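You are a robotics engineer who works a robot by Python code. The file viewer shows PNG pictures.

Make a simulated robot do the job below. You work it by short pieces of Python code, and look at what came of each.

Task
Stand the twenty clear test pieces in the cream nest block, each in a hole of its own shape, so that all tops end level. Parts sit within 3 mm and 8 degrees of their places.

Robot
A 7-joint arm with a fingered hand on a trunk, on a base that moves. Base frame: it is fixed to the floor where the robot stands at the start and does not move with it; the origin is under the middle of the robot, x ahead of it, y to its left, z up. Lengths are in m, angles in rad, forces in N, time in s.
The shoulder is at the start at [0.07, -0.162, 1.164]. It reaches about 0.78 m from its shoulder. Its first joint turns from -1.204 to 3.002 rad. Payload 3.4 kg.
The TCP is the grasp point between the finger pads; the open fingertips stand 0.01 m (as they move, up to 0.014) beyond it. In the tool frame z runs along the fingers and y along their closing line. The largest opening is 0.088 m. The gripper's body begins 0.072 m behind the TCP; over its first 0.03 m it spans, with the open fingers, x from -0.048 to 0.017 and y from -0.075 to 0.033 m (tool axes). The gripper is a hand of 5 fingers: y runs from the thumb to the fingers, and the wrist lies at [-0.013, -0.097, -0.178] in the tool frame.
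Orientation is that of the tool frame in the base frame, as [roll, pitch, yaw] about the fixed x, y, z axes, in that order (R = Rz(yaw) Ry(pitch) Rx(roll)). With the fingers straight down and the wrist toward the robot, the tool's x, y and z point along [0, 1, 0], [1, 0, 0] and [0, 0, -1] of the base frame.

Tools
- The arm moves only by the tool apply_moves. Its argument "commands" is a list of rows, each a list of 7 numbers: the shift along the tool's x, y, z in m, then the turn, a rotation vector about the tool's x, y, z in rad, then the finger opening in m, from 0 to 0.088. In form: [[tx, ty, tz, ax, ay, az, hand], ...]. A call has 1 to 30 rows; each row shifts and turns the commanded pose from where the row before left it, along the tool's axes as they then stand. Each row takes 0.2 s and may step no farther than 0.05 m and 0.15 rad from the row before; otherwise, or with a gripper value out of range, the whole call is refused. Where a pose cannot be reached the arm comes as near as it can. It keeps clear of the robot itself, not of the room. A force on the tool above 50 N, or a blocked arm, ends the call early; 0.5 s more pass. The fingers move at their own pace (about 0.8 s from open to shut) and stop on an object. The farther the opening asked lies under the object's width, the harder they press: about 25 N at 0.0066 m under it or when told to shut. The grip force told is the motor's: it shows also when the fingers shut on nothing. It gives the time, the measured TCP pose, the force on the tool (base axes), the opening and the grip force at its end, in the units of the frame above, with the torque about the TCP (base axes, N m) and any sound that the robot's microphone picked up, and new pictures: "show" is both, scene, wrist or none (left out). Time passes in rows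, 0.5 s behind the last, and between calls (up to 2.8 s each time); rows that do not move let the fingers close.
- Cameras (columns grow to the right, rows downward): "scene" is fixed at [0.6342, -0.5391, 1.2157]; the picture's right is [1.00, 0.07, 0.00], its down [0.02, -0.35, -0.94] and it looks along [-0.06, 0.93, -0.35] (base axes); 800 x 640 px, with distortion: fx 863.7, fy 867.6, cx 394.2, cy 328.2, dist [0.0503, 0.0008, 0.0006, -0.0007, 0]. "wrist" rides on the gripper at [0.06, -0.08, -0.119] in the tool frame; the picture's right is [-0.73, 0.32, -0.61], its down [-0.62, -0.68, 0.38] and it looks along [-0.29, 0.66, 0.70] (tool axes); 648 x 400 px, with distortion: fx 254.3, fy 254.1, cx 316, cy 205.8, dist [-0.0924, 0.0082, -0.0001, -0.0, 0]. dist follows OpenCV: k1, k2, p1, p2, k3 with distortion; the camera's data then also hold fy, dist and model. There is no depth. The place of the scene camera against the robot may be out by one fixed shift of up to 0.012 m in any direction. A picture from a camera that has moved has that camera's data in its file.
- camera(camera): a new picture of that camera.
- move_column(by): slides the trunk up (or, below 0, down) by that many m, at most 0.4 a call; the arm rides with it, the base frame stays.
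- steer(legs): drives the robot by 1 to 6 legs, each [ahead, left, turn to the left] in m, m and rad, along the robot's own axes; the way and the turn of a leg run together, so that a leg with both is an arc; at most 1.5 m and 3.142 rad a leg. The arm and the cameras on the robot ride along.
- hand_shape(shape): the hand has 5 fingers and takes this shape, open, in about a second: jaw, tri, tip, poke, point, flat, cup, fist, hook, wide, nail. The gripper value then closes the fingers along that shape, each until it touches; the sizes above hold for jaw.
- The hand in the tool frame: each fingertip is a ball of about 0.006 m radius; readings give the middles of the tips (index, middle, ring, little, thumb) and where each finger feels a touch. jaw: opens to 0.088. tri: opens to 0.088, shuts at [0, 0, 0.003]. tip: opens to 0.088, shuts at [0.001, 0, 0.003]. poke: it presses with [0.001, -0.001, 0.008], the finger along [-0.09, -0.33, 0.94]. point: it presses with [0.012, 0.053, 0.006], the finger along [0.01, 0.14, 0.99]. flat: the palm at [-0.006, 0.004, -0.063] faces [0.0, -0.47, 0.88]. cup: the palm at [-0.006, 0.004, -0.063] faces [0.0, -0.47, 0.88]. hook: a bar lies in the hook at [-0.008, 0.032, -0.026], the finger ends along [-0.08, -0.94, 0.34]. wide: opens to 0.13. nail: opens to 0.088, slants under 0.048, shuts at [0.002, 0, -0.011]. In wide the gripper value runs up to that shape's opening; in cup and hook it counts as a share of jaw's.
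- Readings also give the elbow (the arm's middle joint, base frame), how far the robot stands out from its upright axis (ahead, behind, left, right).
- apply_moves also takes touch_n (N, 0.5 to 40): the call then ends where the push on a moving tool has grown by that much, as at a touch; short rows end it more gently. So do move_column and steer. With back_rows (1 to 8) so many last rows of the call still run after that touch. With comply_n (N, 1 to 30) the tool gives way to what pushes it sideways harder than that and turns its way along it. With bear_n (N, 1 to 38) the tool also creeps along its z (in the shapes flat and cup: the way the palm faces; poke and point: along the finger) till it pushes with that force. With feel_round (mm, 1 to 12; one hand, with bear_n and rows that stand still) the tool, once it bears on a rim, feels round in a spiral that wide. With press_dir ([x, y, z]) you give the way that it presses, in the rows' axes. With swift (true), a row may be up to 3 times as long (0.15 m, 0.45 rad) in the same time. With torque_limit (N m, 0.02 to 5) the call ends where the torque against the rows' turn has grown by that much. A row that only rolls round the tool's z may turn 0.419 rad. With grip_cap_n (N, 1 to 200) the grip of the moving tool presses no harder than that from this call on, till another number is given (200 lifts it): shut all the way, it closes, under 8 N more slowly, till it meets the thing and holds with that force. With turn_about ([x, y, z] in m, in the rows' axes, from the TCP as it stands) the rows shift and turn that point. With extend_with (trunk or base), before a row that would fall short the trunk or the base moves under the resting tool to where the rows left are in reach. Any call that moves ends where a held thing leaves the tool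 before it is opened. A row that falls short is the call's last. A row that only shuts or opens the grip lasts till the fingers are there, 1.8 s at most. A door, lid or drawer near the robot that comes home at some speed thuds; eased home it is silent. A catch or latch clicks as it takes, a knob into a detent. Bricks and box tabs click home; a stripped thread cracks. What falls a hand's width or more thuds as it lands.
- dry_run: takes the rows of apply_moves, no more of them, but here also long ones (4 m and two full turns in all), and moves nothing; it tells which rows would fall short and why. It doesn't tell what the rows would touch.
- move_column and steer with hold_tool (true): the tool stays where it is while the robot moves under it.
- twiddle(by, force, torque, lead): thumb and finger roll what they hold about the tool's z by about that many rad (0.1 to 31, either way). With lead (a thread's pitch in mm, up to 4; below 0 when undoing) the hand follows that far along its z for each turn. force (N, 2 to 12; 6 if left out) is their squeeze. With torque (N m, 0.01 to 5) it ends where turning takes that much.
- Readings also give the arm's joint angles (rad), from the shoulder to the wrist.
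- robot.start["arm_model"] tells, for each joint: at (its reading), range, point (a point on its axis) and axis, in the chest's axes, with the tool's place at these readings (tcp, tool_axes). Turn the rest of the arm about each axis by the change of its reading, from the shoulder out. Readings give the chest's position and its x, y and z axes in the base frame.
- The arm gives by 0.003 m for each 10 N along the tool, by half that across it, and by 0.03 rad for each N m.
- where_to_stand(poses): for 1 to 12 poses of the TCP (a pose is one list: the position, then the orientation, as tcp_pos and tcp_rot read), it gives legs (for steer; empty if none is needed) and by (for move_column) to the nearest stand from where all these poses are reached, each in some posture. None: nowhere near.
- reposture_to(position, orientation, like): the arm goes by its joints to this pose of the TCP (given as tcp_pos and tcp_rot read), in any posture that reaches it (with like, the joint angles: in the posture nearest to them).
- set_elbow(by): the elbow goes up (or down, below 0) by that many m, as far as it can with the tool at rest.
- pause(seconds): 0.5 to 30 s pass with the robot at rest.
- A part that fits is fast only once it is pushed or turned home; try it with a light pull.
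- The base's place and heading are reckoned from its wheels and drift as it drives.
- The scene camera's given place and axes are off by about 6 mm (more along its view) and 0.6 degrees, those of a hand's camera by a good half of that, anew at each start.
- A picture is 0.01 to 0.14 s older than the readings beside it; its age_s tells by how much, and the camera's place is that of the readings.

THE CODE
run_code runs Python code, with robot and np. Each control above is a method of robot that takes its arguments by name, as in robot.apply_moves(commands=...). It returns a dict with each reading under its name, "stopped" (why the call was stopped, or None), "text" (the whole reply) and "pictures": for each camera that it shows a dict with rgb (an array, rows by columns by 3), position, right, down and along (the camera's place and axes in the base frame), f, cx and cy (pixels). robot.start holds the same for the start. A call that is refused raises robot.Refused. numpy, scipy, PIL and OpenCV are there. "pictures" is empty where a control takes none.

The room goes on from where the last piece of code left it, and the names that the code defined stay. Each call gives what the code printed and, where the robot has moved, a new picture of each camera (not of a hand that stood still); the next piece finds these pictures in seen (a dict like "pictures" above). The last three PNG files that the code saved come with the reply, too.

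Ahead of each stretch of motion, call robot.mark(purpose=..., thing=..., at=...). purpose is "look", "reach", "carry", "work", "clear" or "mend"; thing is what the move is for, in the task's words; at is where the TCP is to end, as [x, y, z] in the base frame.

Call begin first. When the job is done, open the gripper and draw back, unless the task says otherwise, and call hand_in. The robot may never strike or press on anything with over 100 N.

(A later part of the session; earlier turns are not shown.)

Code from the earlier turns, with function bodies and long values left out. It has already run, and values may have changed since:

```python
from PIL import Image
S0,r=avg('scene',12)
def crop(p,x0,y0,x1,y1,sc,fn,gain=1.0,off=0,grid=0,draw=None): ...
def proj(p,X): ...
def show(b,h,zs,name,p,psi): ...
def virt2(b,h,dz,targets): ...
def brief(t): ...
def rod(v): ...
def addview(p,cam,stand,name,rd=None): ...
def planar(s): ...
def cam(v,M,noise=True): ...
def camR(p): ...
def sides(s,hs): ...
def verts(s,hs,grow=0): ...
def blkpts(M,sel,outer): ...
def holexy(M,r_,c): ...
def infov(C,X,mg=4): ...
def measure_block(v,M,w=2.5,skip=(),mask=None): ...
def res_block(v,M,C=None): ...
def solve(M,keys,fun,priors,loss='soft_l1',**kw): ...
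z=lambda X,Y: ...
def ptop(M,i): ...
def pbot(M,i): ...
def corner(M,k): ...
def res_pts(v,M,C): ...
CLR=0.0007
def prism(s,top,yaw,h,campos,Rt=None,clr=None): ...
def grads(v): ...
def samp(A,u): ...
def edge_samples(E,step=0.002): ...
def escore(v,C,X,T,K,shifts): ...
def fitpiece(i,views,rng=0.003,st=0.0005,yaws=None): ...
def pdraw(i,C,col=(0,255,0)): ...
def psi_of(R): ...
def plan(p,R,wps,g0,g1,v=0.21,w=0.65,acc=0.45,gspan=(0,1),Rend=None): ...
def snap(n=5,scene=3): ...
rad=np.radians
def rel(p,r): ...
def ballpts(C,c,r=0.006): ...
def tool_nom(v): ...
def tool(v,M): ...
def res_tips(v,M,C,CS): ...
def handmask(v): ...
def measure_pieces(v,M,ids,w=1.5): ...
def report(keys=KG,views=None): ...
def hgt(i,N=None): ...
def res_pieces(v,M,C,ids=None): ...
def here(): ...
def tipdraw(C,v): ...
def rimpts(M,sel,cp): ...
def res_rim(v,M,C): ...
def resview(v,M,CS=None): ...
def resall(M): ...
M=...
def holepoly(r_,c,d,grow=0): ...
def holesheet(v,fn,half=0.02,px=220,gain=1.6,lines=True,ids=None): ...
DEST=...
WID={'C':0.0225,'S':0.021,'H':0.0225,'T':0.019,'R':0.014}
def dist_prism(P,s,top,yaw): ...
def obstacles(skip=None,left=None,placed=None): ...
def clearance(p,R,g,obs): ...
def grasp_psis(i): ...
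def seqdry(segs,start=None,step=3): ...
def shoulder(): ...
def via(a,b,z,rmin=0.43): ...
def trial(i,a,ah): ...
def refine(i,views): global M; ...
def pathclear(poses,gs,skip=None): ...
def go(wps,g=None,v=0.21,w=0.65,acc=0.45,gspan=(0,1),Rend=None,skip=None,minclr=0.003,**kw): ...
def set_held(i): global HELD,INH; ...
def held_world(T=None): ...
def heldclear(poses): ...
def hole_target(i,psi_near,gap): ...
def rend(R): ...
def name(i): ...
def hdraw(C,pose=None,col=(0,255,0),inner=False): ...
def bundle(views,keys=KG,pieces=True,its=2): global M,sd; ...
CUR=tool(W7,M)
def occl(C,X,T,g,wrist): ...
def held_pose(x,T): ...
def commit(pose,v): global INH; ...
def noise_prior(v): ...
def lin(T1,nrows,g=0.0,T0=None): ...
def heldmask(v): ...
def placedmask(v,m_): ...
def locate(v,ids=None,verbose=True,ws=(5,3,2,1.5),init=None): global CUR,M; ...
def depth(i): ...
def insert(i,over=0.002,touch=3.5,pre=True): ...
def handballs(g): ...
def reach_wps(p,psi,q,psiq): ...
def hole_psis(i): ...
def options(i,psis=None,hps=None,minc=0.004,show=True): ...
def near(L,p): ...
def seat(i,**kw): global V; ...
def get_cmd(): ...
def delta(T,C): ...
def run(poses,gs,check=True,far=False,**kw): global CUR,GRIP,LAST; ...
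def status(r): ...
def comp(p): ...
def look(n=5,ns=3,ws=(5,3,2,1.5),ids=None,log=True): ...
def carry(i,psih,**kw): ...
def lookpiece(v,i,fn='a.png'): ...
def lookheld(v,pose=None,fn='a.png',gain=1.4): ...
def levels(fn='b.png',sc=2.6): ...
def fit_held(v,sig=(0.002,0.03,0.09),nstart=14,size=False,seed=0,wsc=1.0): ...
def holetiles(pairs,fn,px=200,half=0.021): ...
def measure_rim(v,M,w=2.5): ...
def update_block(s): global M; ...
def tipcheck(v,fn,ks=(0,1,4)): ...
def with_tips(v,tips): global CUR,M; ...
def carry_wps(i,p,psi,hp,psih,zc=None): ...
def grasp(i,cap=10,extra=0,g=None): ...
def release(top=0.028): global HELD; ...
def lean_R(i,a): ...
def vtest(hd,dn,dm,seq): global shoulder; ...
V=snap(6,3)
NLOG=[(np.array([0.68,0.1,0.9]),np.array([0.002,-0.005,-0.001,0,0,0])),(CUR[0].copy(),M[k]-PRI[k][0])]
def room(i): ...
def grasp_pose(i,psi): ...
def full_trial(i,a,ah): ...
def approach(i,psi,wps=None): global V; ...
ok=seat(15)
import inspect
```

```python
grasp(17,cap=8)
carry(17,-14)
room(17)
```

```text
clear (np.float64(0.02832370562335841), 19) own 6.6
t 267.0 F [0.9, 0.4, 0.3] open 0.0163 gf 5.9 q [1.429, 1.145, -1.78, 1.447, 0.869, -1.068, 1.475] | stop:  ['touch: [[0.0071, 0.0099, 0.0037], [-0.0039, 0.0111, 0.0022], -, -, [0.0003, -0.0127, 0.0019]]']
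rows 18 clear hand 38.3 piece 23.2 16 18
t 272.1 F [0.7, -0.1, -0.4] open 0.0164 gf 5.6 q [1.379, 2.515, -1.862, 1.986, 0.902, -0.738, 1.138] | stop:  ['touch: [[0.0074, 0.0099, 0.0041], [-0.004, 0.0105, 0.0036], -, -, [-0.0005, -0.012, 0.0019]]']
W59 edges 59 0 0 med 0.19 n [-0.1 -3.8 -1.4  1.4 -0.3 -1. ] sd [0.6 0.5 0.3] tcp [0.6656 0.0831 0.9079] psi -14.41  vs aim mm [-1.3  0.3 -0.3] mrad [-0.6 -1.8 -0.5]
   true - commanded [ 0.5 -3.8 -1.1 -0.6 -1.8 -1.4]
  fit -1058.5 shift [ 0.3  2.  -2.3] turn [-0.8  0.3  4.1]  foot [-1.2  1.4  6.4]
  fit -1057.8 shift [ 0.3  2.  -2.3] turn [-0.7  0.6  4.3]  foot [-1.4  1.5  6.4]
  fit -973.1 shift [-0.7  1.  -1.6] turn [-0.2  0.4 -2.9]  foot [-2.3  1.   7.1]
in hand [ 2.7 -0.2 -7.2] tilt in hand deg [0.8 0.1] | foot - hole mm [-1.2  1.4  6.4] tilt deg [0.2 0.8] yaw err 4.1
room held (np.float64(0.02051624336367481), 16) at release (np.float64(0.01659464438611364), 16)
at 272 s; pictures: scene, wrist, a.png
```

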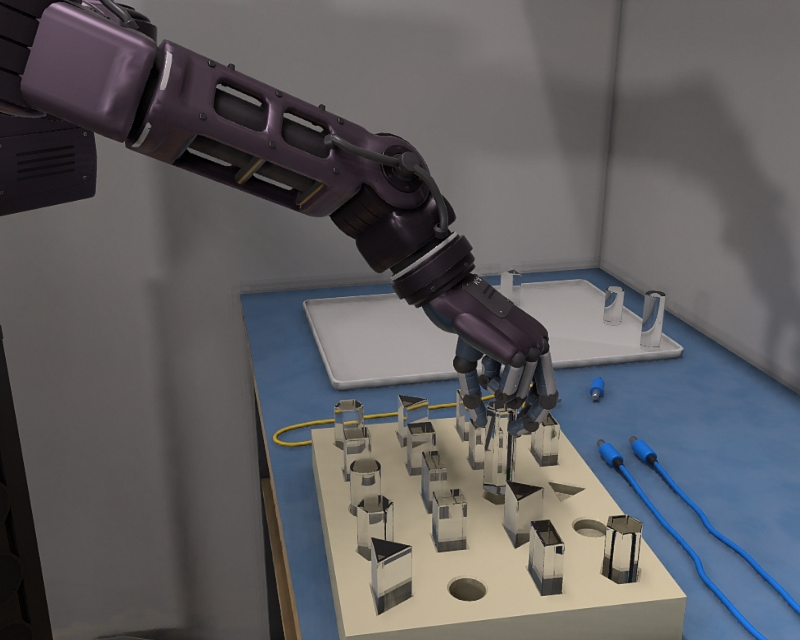

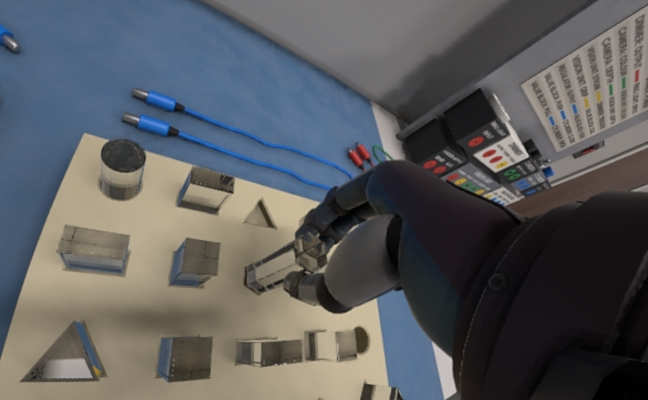

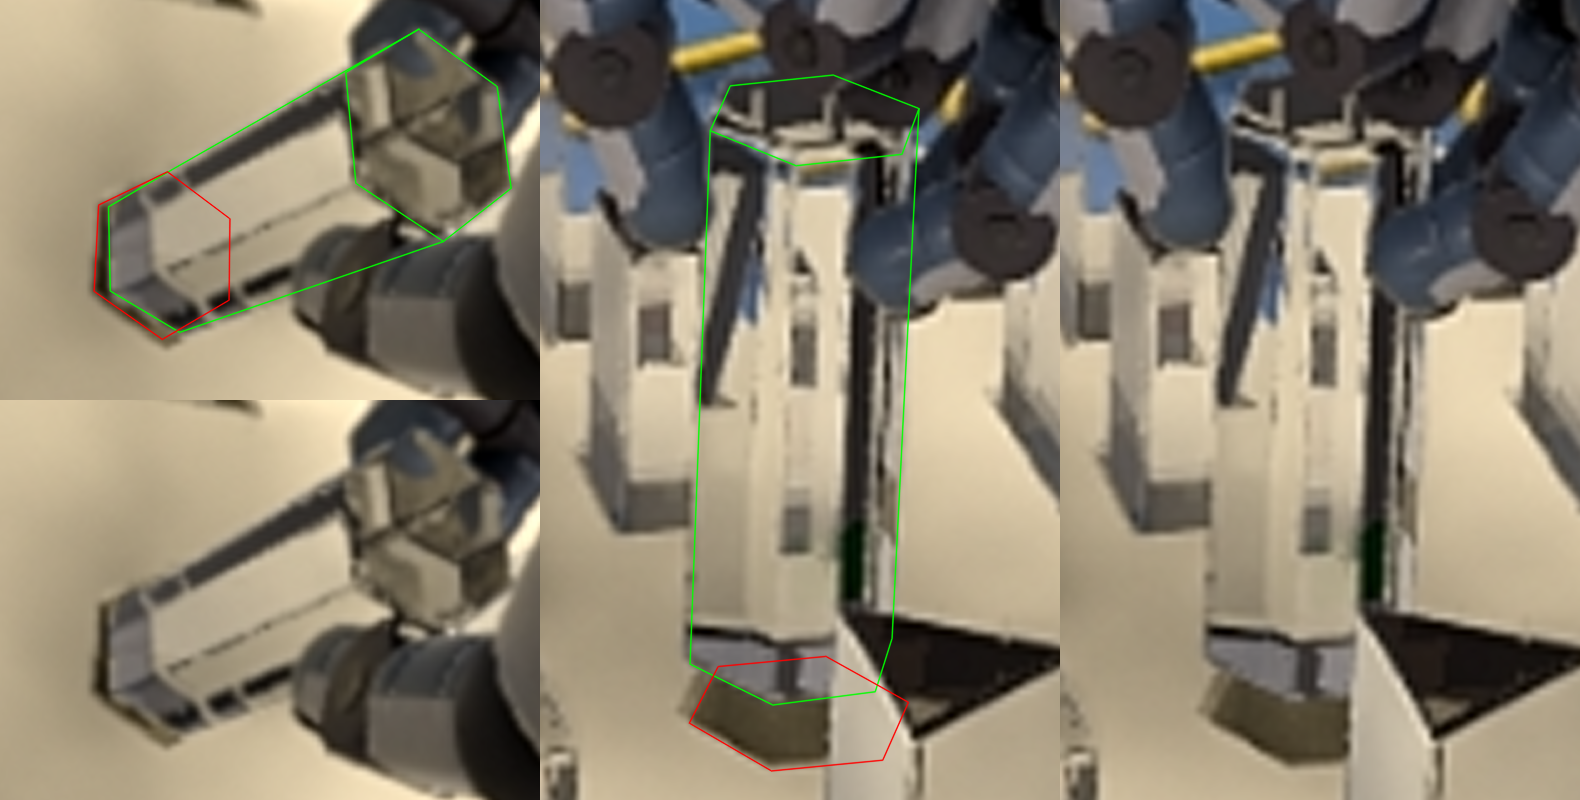

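```python
ok=seat(17)
print('ok',ok)
if ok:
    release()
    approach(13,77)
else:
    lookheld(V)
```

```text
t 274.9 F [-0.6, 0.3, 0.3] open 0.0146 gf 6.8 q [1.403, 2.442, -2.009, 1.929, 0.738, -0.695, 1.358] | stop: stopped in row 10: the force on the tool changed by as much  ['touch: [[0.007, 0.0101, 0.004], [-0.0042, 0.0109, 0.0042], -, -, [0.0001, -0.0119, 0.0023]]']
W60 edges 39 0 0 med 0.14 n [ 0.8 -4.1 -2.   2.   0.5 -3.3] sd [0.6 0.5 0.3] tcp [0.6673 0.0799 0.8669] psi -18.49  vs aim mm [ 0.9 -0.8  1.2] mrad [-0.9  6.2 -0.1]
top over block 37.3 mm
ok True
clearance at release (np.float64(0.017219051144222692), 16)
t 276.7 F [-0.1, 0.0, -0.3] open 0.0269 gf 0.0 q [1.314, 2.466, -1.913, 1.963, 0.829, -0.695, 1.325] | stop:  []
rows 17 clearance 14.3 mm 13
t 281.2 F [0.1, 0.4, 0.4] open 0.0329 gf 0.0 q [1.192, 1.023, -1.382, 1.25, 1.504, -0.738, -0.133] | stop:  []
W61 edges 0 34 61 med 0.50 n [ 0.5  2.4 -0.1 -0.   1.5  1.9] sd [0.4 0.5 0.7] tcp [0.7077 0.6762 0.8683] psi 77.38  vs aim mm [-1.2  1.1 -0.7] mrad [-0.6 -2.7  4. ]
   true - commanded [ 1.3  4.9 -1.3 -1.3 -1.5  1.5]
piece 13 [0.7094 0.6735] yaw 76.5 change [-0.2  0.1 -0.7] sd [0.2 0.1 0.6]
block 129 edges, change mm/mrad [-0.    0.   -0.03 -0.  ] med 0.09
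at 281 s; pictures: scene, wrist, a.png
```

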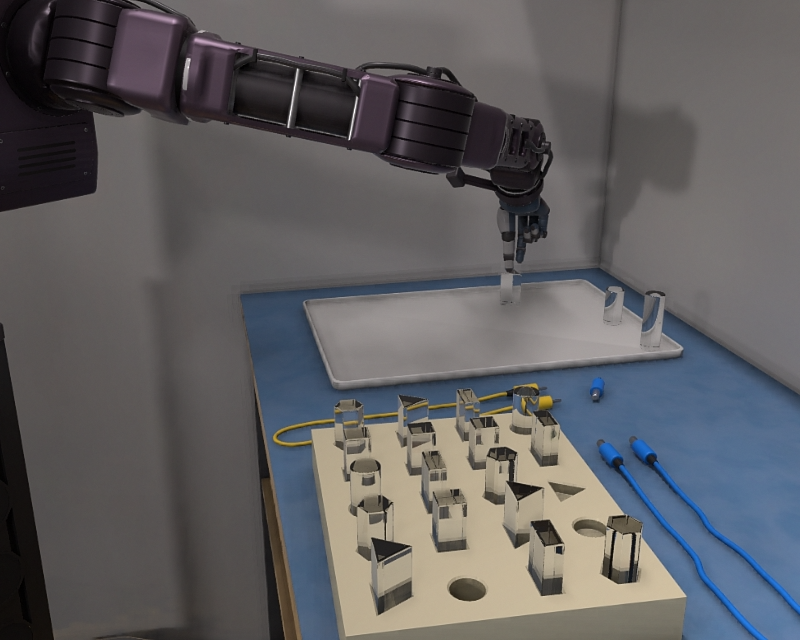

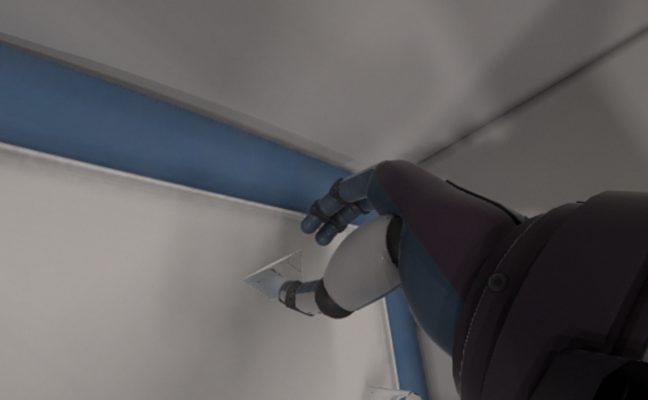

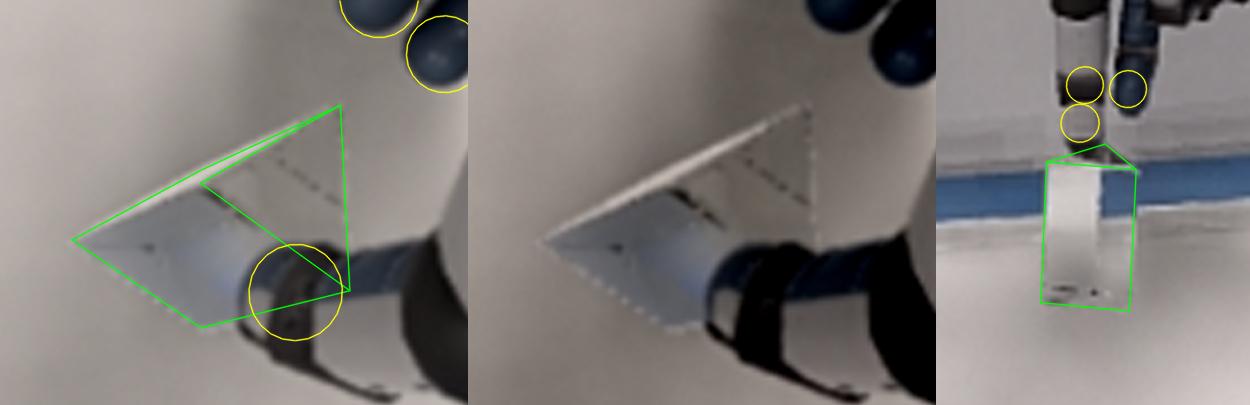

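```python
grasp(13,cap=6,extra=1)
carry(13,13.6,grip_cap_n=5.5)
room(13)
```

```text
clear (1, None) own 4.7
t 283.9 F [-0.8, -0.4, -0.1] open 0.0106 gf 4.8 q [1.169, 0.998, -1.436, 1.199, 1.532, -0.663, -0.15] | stop:  ['touch: [[0.0039, 0.0052, 0.0046], [-0.004, 0.009, 0.0046], -, -, [-0.0009, -0.0124, 0.0031]]']
rows 19 clear hand 20.8 piece 20.5 17 12
t 289.1 F [-0.3, -0.9, -0.3] open 0.0087 gf 3.9 q [1.401, 2.325, -1.923, 1.628, 1.59, -0.447, 0.115] | stop:  ['touch: [[0.0035, 0.0049, 0.0037], [-0.0044, 0.0088, 0.0048], -, -, [-0.0016, -0.0124, 0.0032]]']
W62 edges 19 0 0 med 0.07 n [ 1.7 -3.4 -1.  -1.9  0.6 -1.9] sd [0.7 1.  0.5] tcp [0.7242 0.0995 0.8843] psi 13.57  vs aim mm [1.6 1.8 0.2] mrad [-2.5  2.5 -0.8]
   true - commanded [ 3.4 -1.8 -2.1 -1.5  2.8 -1.7]
  fit -916.5 shift [-1.1 -1.   1.1] turn [ 1.3 -0.3  2.2]  foot [ 0.6  1.5 10.3]
  fit -914.5 shift [-1.  -0.6  1. ] turn [ 1.3 -0.4  1.7]  foot [ 0.7  1.8 10.2]
  fit -913.5 shift [-1.  -0.5  0.9] turn [ 1.1 -0.1  1.9]  foot [ 0.6  1.9 10.1]
in hand [ -2.   -2.9 -10.6] tilt in hand deg [-1.2 -0.6] | foot - hole mm [ 0.6  1.5 10.3] tilt deg [-0.1 -1.2] yaw err 2.1
room held (np.float64(0.016879694160383082), 17) at release (np.float64(0.010779240928287852), 17)
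at 289 s; pictures: scene, wrist, a.png
```

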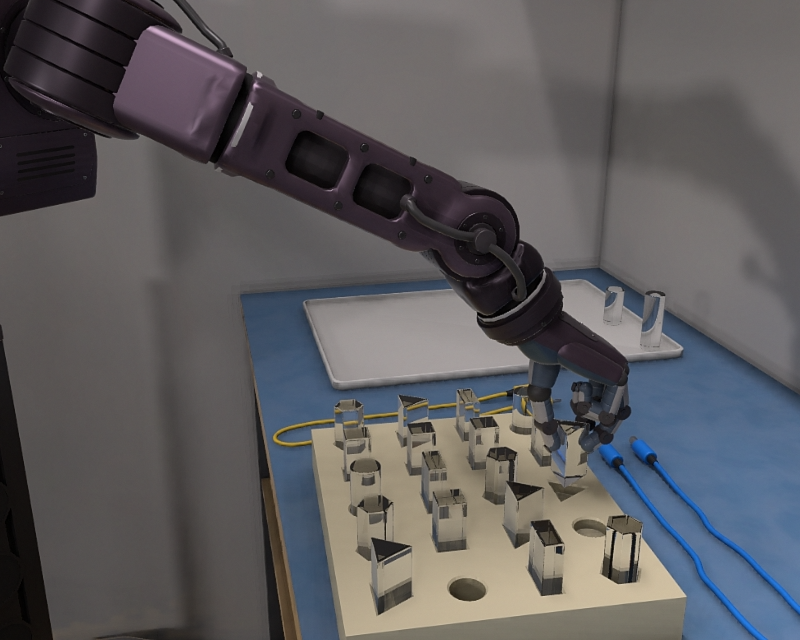

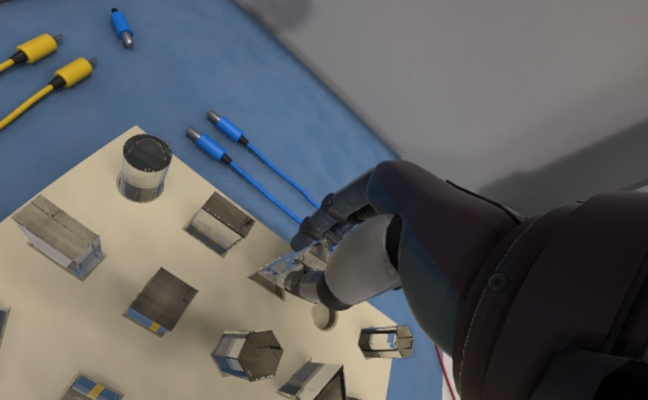

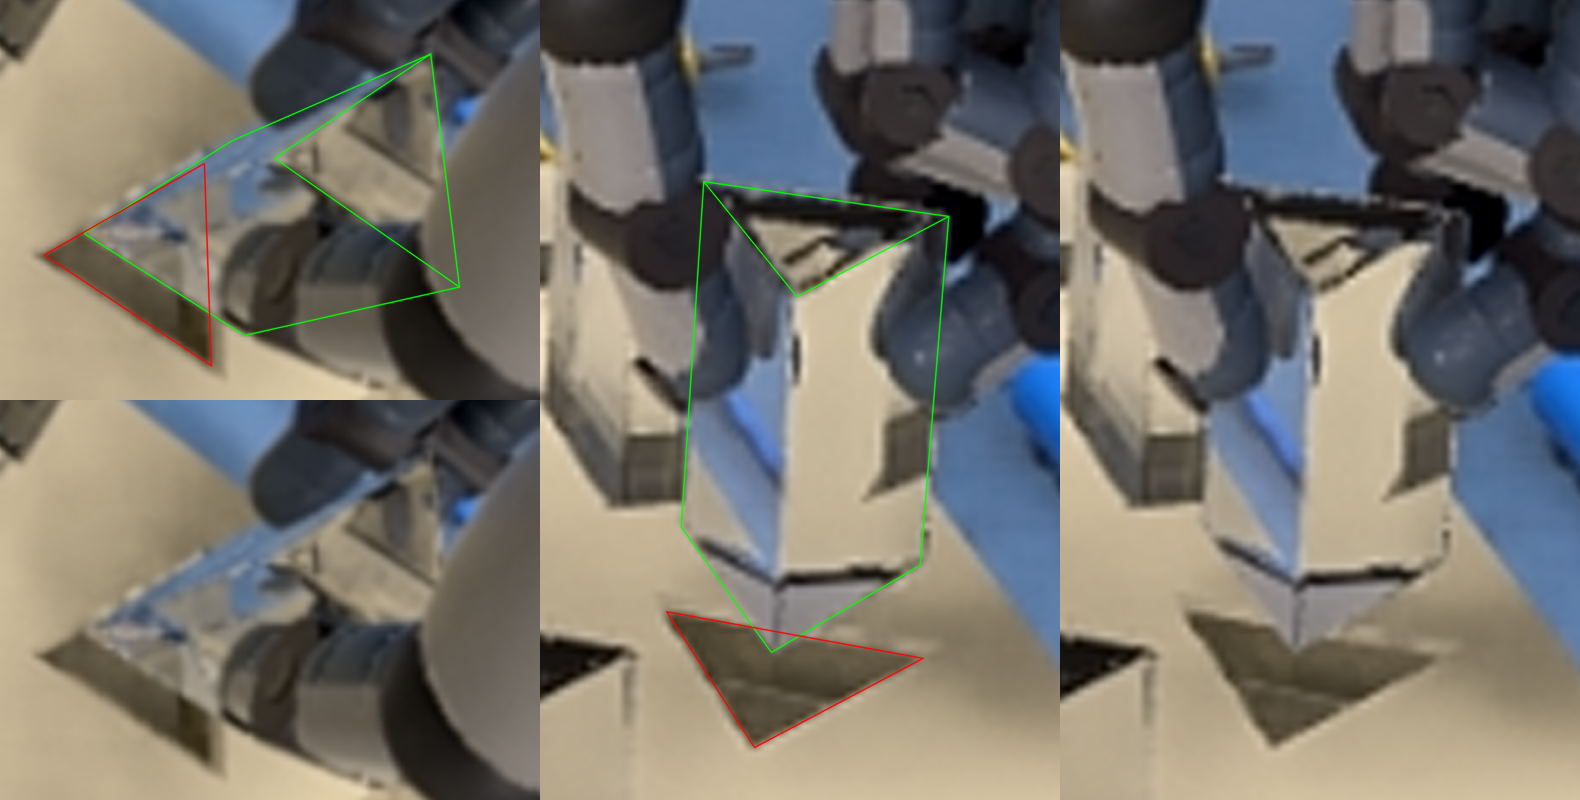

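```python
ok=seat(13,touch=2.8)
print('ok',ok)
if ok:
    release()
    approach(19,10)
else:
    lookheld(V)
```

```text
t 290.9 F [0.4, 0.1, 1.2] open 0.0093 gf 5.0 q [1.391, 2.293, -1.995, 1.627, 1.454, -0.38, 0.284] | stop: stopped in row 5: the force on the tool changed by as much a ['touch: [[0.0036, 0.005, 0.0039], [-0.0037, 0.0089, 0.0052], -, -, [-0.0005, -0.0107, 0.0026]]']
W63 edges 14 0 0 med 0.08 n [ 0.7 -4.2 -0.2  0.   0.5 -3.3] sd [0.7 1.  0.5] tcp [0.7231 0.098  0.864 ] psi 11.43  vs aim mm [-0.7 -0.7  1.9] mrad [ 3.9 -5.   0.1]
top over block 37.9 mm
ok True
clearance at release (np.float64(0.009746930250912625), 17)
t 292.9 F [1.0, -0.2, 0.5] open 0.0266 gf 0.0 q [1.337, 2.33, -1.894, 1.667, 1.506, -0.438, 0.255] | stop:  []
rows 15 clearance 15.8 mm 19
t 297.0 F [0.4, -0.7, 0.0] open 0.0364 gf 0.1 q [1.339, 0.963, -1.593, 0.951, 0.991, -0.949, 1.112] | stop:  []
W64 edges 0 43 62 med 0.25 n [ 2.6  2.2 -2.   1.2 -2.1 -0.9] sd [0.5 0.4 0.2] tcp [0.8456 0.5987 0.8714] psi 9.91  vs aim mm [ 0.6 -3.6  2.4] mrad [-1.1 -3.9 -1.6]
   true - commanded [ 5.   1.  -0.2 -1.7 -6.  -3. ]
piece 19 [0.845  0.6015] yaw -2.3 change [-0.1 -0.  -1.4] sd [0.1 0.1 4.4]
block 110 edges, change mm/mrad [ 0.02 -0.01 -0.14 -0.  ] med 0.09
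at 297 s; pictures: scene, wrist, a.png
```

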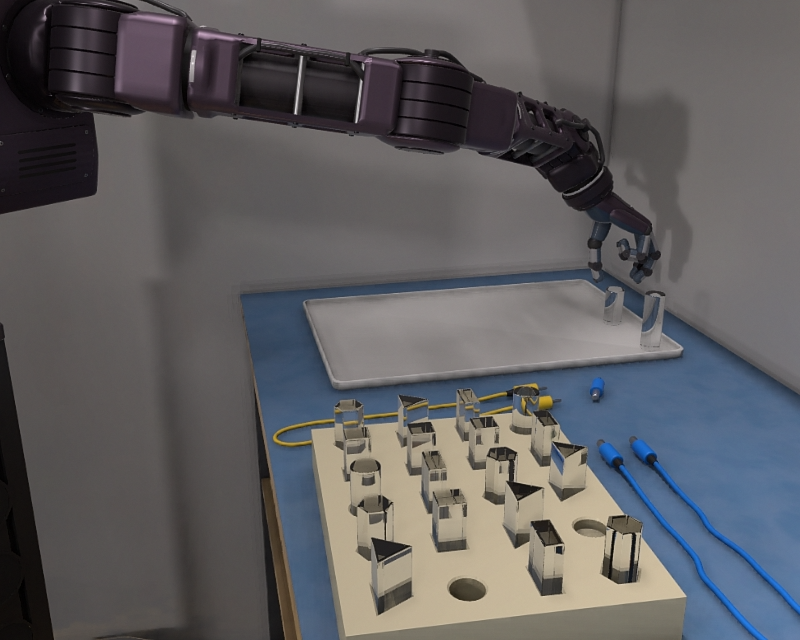

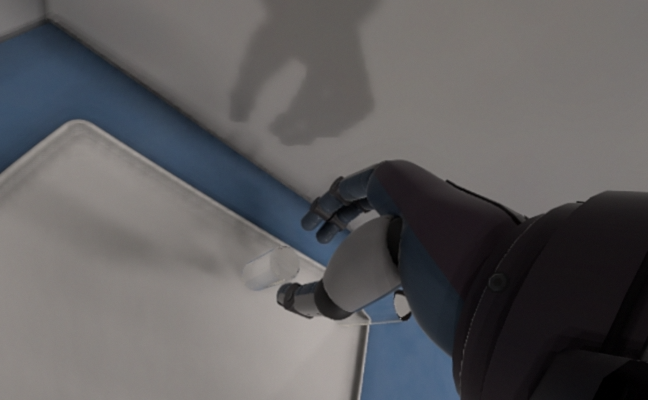

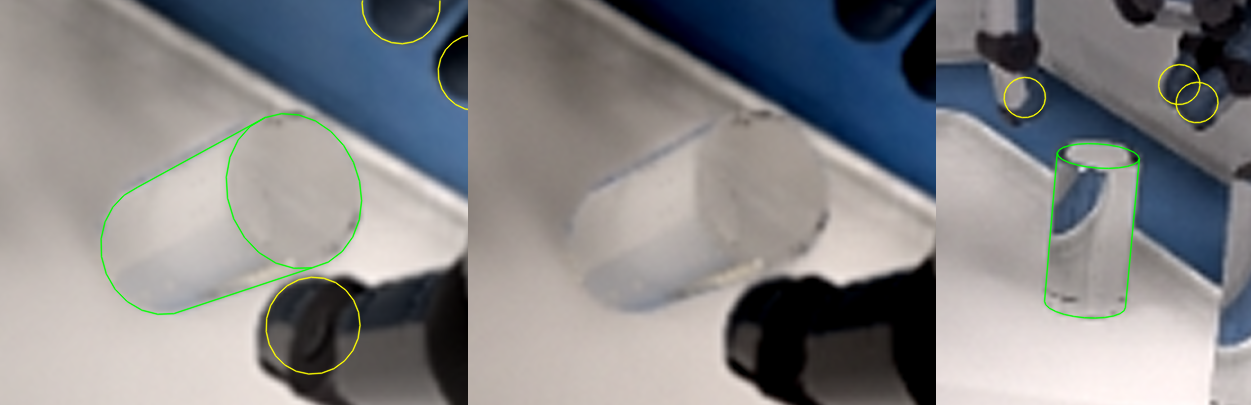

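```python
for a in (-15,0,10,-30):
    full_trial(19,10,a)
for a in (-45,-30,-15,0,15):
    full_trial(20,15,a)
print(DEST[19],DEST[20])
```

```text
19 10 -15 16 ok  clear grasp (np.float64(0.043902387447780127), 20) hole (np.float64(0.011982686866199091), 8)
19 10 0 16 ok  clear grasp (np.float64(0.043902387447780127), 20) hole (np.float64(0.005812280259761712), 8)
19 10 10 16 ok  clear grasp (np.float64(0.043902387447780127), 20) hole (np.float64(0.003528691470469929), 8)
19 10 -30 16 ok  clear grasp (np.float64(0.043902387447780127), 20) hole (np.float64(0.012997359399363091), 14)
20 15 -45 18 ok  clear grasp (np.float64(0.07614050618843653), 19) hole (np.float64(0.013826229932317101), 5)
20 15 -30 18 ok  clear grasp (np.float64(0.07614050618843653), 19) hole (np.float64(0.016395643307084706), 1)
20 15 -15 18 ok  clear grasp (np.float64(0.07614050618843653), 19) hole (np.float64(0.011982686866199029), 10)
20 15 0 18 ok  clear grasp (np.float64(0.07614050618843653), 19) hole (np.float64(0.005812280259761634), 10)
20 15 15 18 ok  clear grasp (np.float64(0.07614050618843653), 19) hole (np.float64(0.003365305194048514), 10)
(3, 3) (4, 1)
at 297 s; pictures: scene, wrist
```

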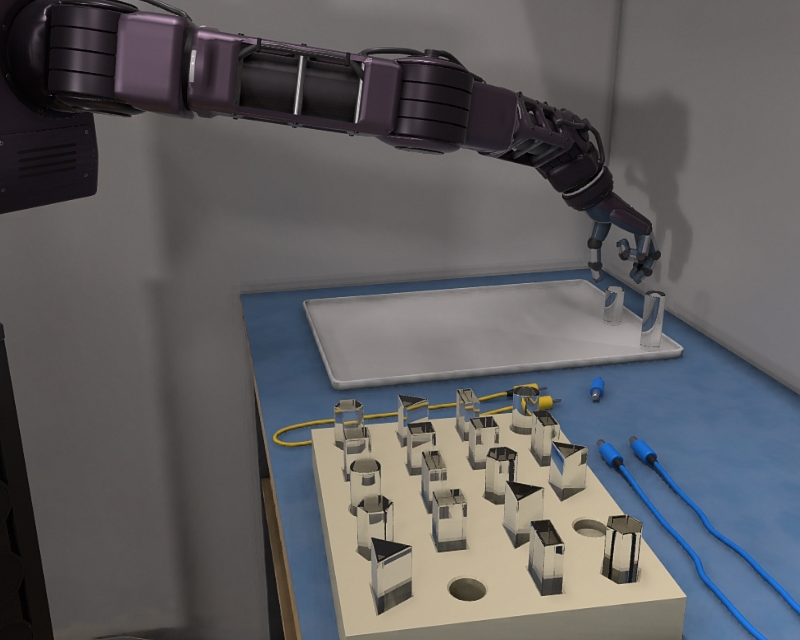

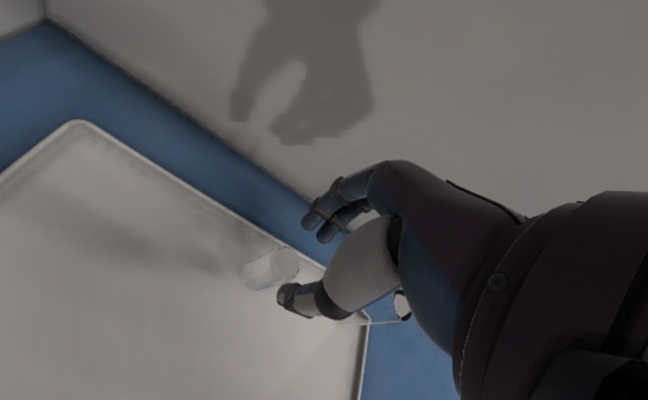

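```python
grasp(19,cap=8)
carry(19,-15)
room(19)
```

```text
clear (np.float64(0.043869515531850055), 20) own 7.6
t 299.4 F [0.5, 0.4, 1.2] open 0.018 gf 4.7 q [1.272, 0.895, -1.581, 0.838, 1.005, -0.88, 1.098] | stop:  ['touch: [[0.0047, 0.008, 0.0039], -, -, -, [-0.0007, -0.0135, 0.0029]]']
Traceback (most recent call last):
  File "code90", line 1, in <module>
    grasp(19,cap=8)
    ~~~~~^^^^^^^^^^
  File "code73", line 8, in grasp
    if not 0.004<r['opening']<WID[SHP[i]]+0.004 or not tl or tl[0].count('[')<4: raise RuntimeError('grip?')
                                                                                 ^^^^^^^^^^^^^^^^^^^^^^^^^^^
RuntimeError: grip?
at 299 s; pictures: scene, wrist
```

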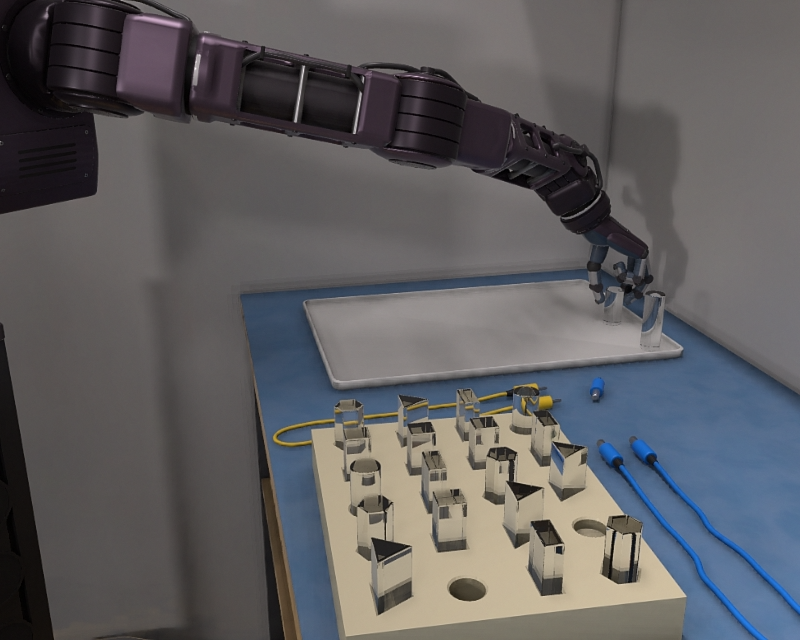

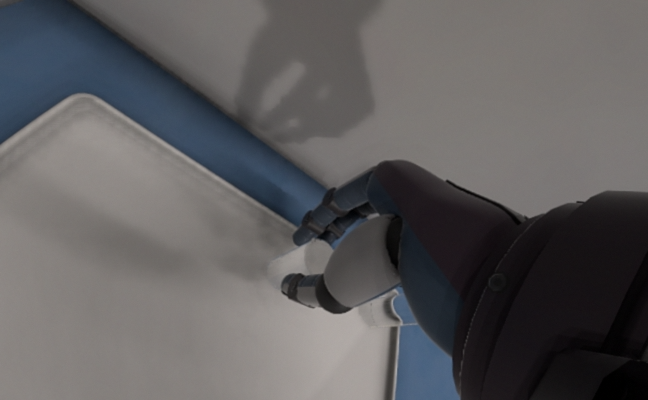

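```python
r=robot.camera(camera='wrist')
print(r['text'])
```

```text
taken
at 299 s; pictures: none, as the robot has not moved
```

```python
r=robot.pause(seconds=0.5)
print(r['text'])
```

```text
clock: 299.9
tcp_pos: [0.8411, 0.6011, 0.841]
tcp_rot: [-3.134, 0.0, 1.744]
contact_force: [-0.1, 0.7, 0.0]
mean force: [0.11, -0.31, 0.01]
moment: [0.0, -0.03, 0.0]
opening: 0.0184
grasp_force: 5.4
shape: tri
fingertips: [[0.007, 0.012, 0.0037], [-0.0065, 0.0161, 0.0028], [-0.0208, -0.0058, -0.05], [-0.0304, -0.0073, -0.0548], [-0.0001, -0.0165, 0.0021]]
touch: [[0.0039, 0.009, 0.003], [-0.0073, 0.0113, 0.0032], -, -, [-0.001, -0.0111, 0.0022]]
joint angles: [1.271, 0.895, -1.581, 0.838, 1.005, -0.88, 1.098]
elbow: [0.583, 0.38, 1.0991]
trunk travel left (down, up): [-0.647, 0.293]
robot x, y, heading: [0.1095, 0.3407, 1.032]
stands out: [0.631, 0.261, 0.261, 0.544]
chest position: [0.114, 0.3402, 1.1642]
chest axes: [[0.5093, 0.8606, -0.001], [-0.8606, 0.5093, 0.0023], [0.0025, -0.0004, 1.0]]
at 300 s; pictures: scene, wrist
```

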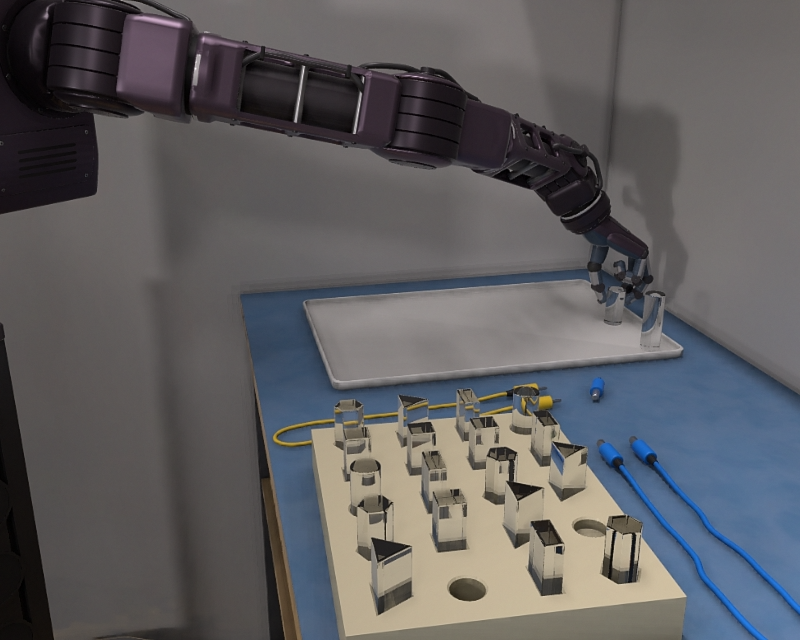

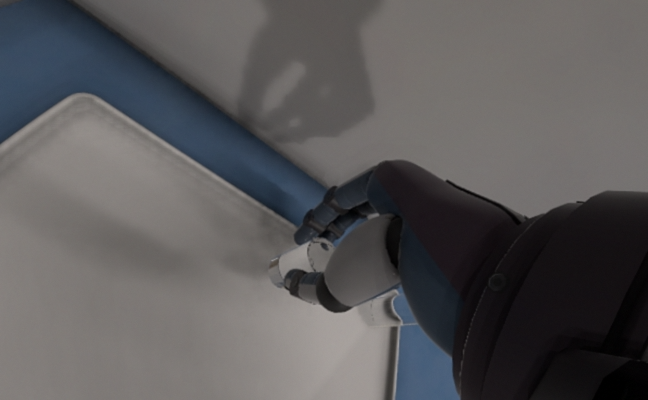

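```python
v=snap(6,5);locate(v,ids=[20],ws=(5,3,2,1.5),init=noise_prior(v)[0]+near(NLOG,CUR[0]))
P_=fit_held(v,sig=(0.002,0.08,0.09),nstart=20);lookheld(v,P_)
top,Q=P_;print(top,ptop(M,19),'tilt',np.degrees(Q[:2,2]))
```

```text
W65 edges 0 34 13 med 0.16 n [ 4.5  3.4 -2.   2.1 -0.3 -1.4] sd [0.6 1.  0.4] tcp [0.8448 0.6044 0.8386] psi 9.94  vs aim mm [-0.   2.2 -0.4] mrad [0.5 8.2 0.6]
  fit -668.5 shift [ 1.6 -3.2  1.1] turn [-0.1  1.2 -0. ]  foot [110.9 558.4 -35.5]
  fit -668.3 shift [ 1.6 -3.2  1. ] turn [-0.1  1.2  0. ]  foot [110.9 558.4 -35.5]
  fit -664.2 shift [ 1.6 -3.3  1.1] turn [-0.9  1.3  0. ]  foot [110.9 557.7 -35.4]
[0.8469 0.6006 0.8491] [0.845  0.6015 0.8485] tilt [1.6984 0.0696]
at 300 s; pictures: a.png
```

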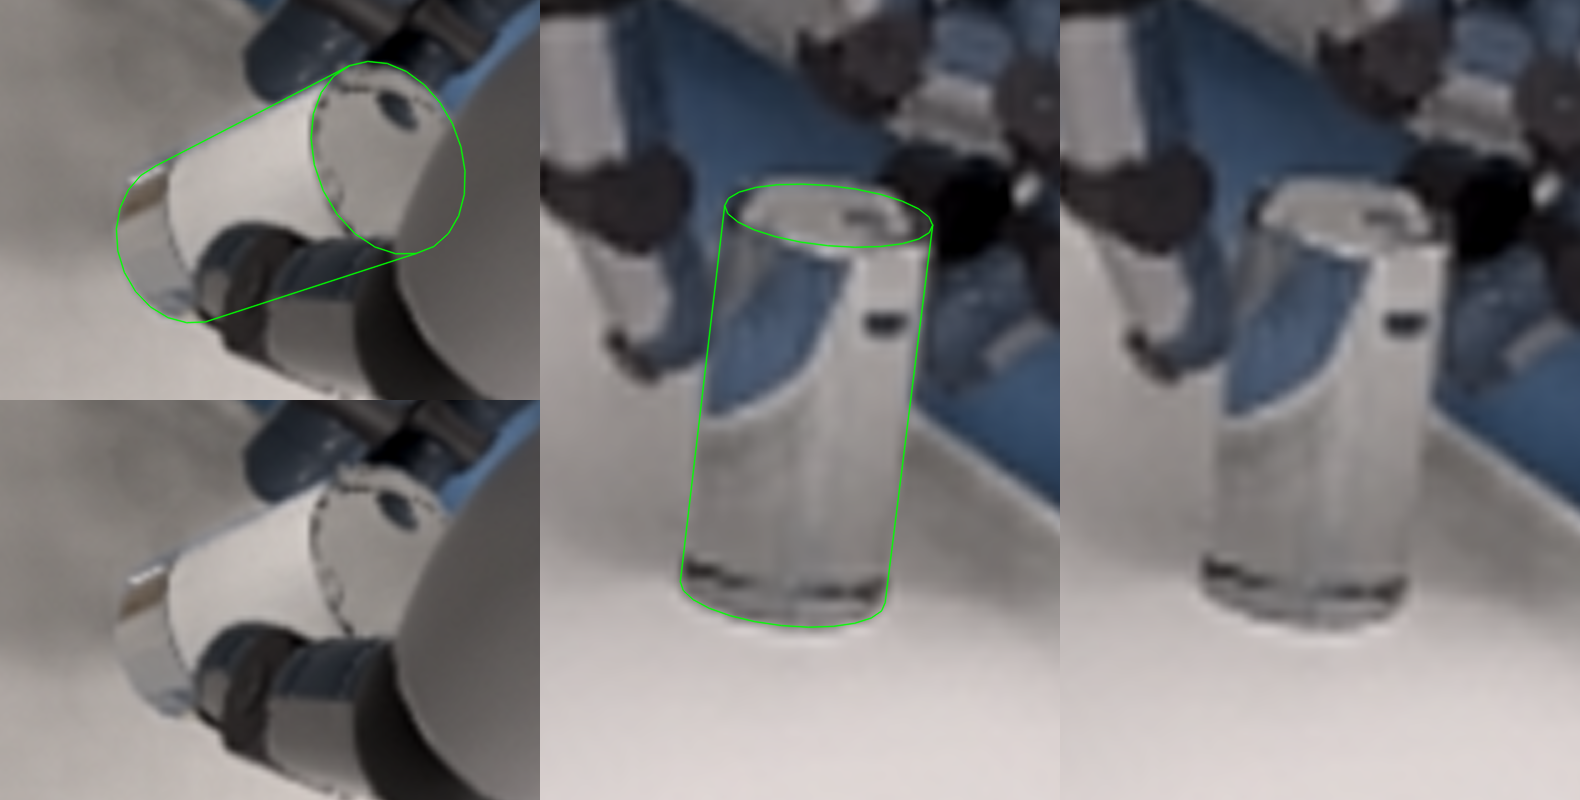

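```python
carry(19,-15,grip_cap_n=9)
room(19)
```

```text
rows 19 clear hand 19.6 piece 23.3 8 13
t 304.7 F [0.5, -0.6, -0.4] open 0.018 gf 6.0 q [1.52, 2.347, -1.916, 1.58, 1.103, -0.668, 0.833] | stop:  ['touch: [[0.0041, 0.0083, 0.0023], [-0.0078, 0.0127, 0.0031], -, -, [-0.0021, -0.011, 0.0024]]']
W66 edges 26 0 0 med 0.20 n [ 2.  -5.6 -0.6  0.8 -1.9 -1.4] sd [0.9 0.6 0.9] tcp [0.7348 0.0408 0.8815] psi -14.98  vs aim mm [ 0.1 -2.  -2.6] mrad [ 1.5 -2.1  0.5]
   true - commanded [ 3.2 -5.2 -2.5 -0.9  0.6 -1.3]
  fit -576.8 shift [-0.3 -4.1  1.3] turn [ 1.1 -0.5  0. ]  foot [ 0.1 -5.4  7.7]
  fit -575.8 shift [-0.6 -4.1  1.5] turn [1.7 0.  0. ]  foot [-0.5 -5.   7.9]
  fit -540.5 shift [-0.6 -3.3  0.7] turn [-0.3 -0.9  0. ]  foot [ 0.1 -5.5  7.1]
in hand [ -5.1   0.7 -10.8] tilt in hand deg [-1.2 -0.2] | foot - hole mm [ 0.1 -5.4  7.7] tilt deg [-0.6 -1.2] yaw err -40.8
room held (np.float64(0.01793179450599232), 8) at release (np.float64(0.016694830413745428), 8)
at 305 s; pictures: scene, wrist, a.png
```

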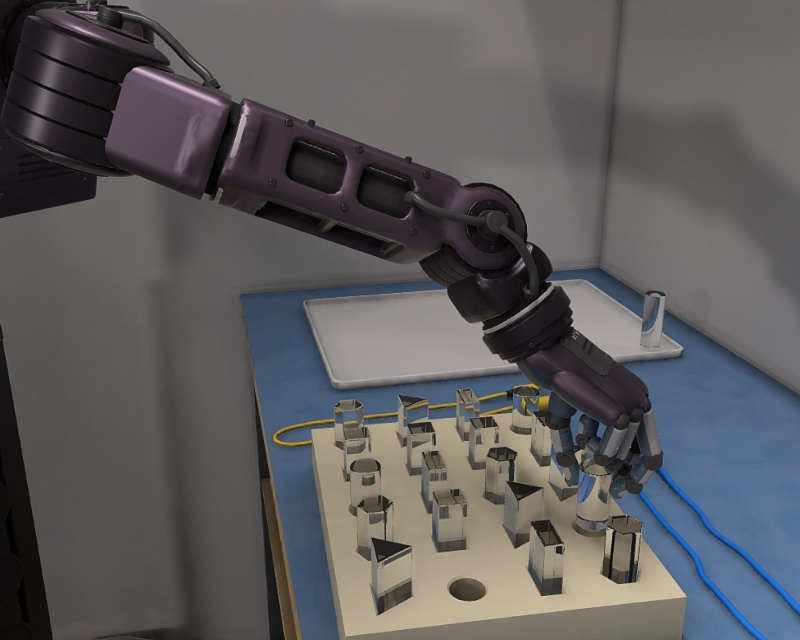

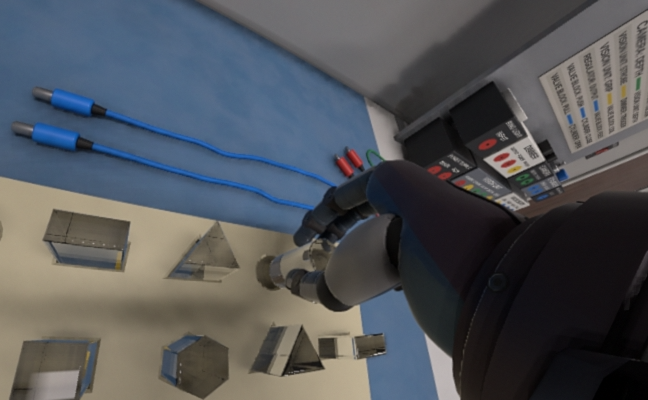

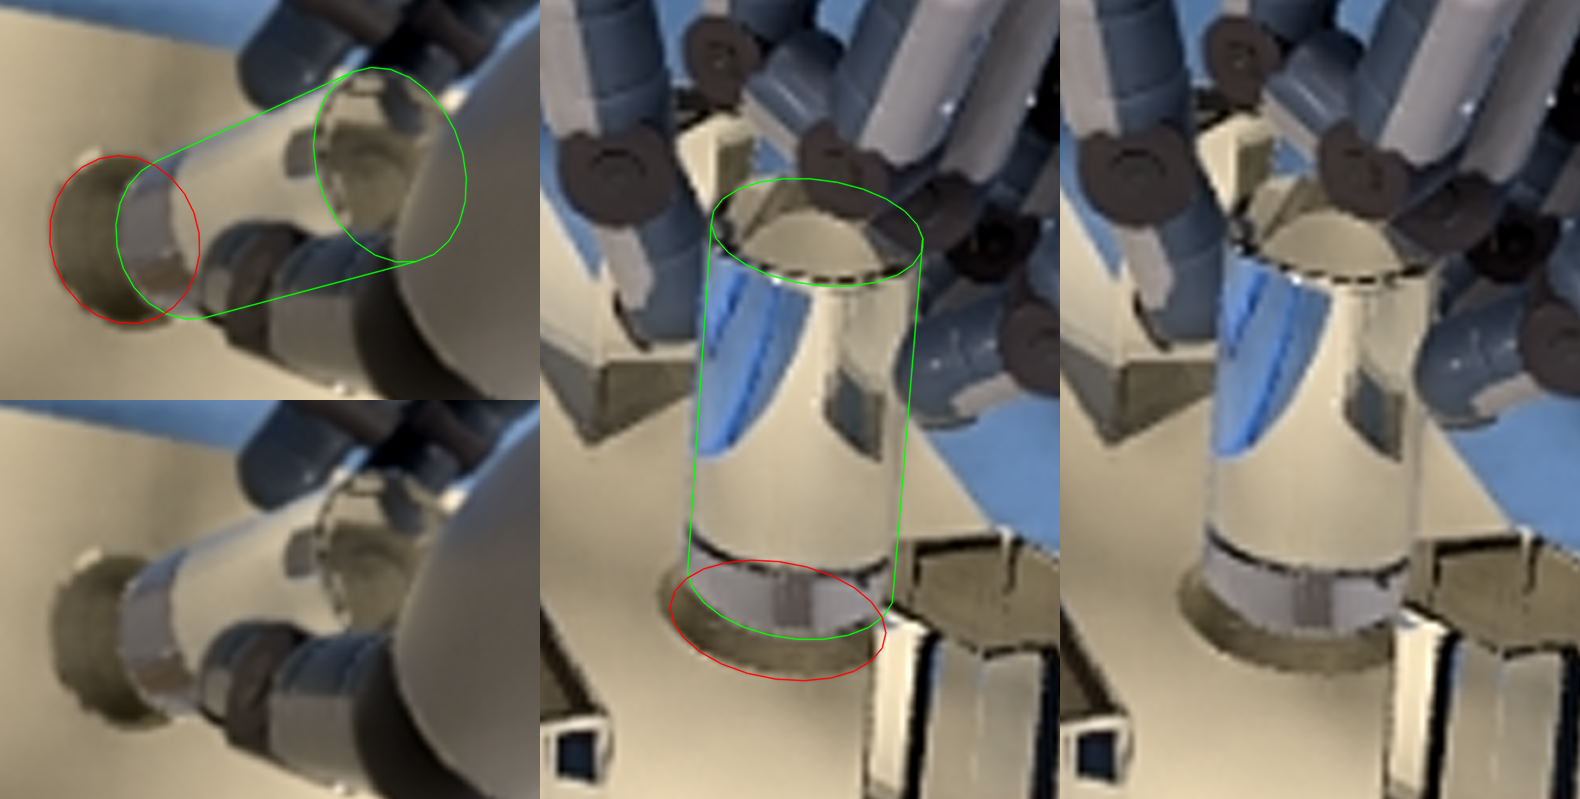

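```python
C=cam(S0,M);outs=[]
for rc in ((4,1),(3,3)):
    hp=holepoly(*rc,M['geo'][4]);u=proj(C,hp);c=u.mean(0)
    outs.append(crop(V['scene'],c[0]-30,c[1]-22,c[0]+30,c[1]+22,12,None,1.4,10,0,[(u,(255,0,0),True)]))
h=min(o.shape[0] for o in outs)
Image.fromarray(np.hstack([o[:h] for o in outs])).save('b.png');print(M['geo'],CLR,WID)
```

```text
[0.1169 0.1452 0.0559 0.0559 0.0014] 0.0007 {'C': 0.0225, 'S': 0.021, 'H': 0.0225, 'T': 0.019, 'R': 0.014}
at 305 s; pictures: b.png
```

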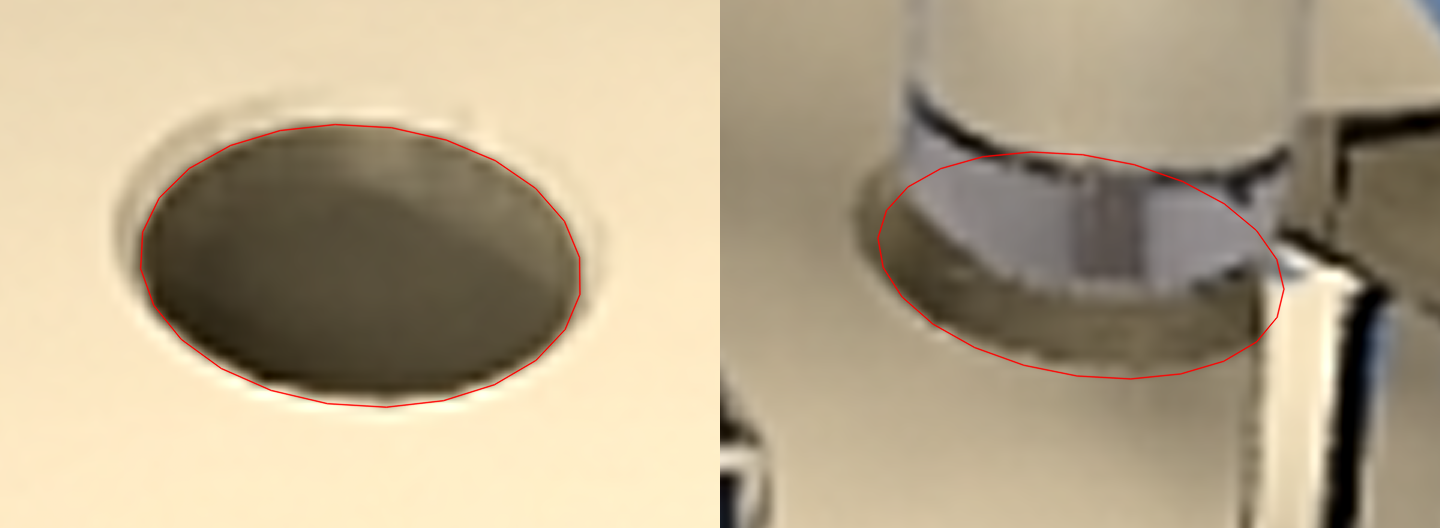

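```python
ok=seat(19,touch=3.0)
print('ok',ok)
if ok:
    release()
    approach(20,10)
else:
    lookheld(V)
```

```text
t 306.1 F [0.5, 0.2, 1.3] open 0.0179 gf 7.4 q [1.557, 2.321, -1.977, 1.576, 1.019, -0.667, 0.902] | stop:  ['touch: [[0.004, 0.0079, 0.0021], [-0.0074, 0.0118, 0.002], -, -, [-0.0016, -0.0107, 0.0017]]']
W67 edges 15 0 0 med 0.15 n [ 1.1 -1.1  1.7  1.   0.2 -2.1] sd [1.5 2.1 1.9] tcp [0.7333 0.0508 0.8667] psi -15.03  vs aim mm [-1.8  3.9  4.8] mrad [ 0.7 -2.1 -0.4]
   true - commanded [ 1.5 -1.4  2.7 -0.1 -1.  -1.8]
top over block 40.7 mm
ok False
at 306 s; pictures: scene, wrist, a.png
```

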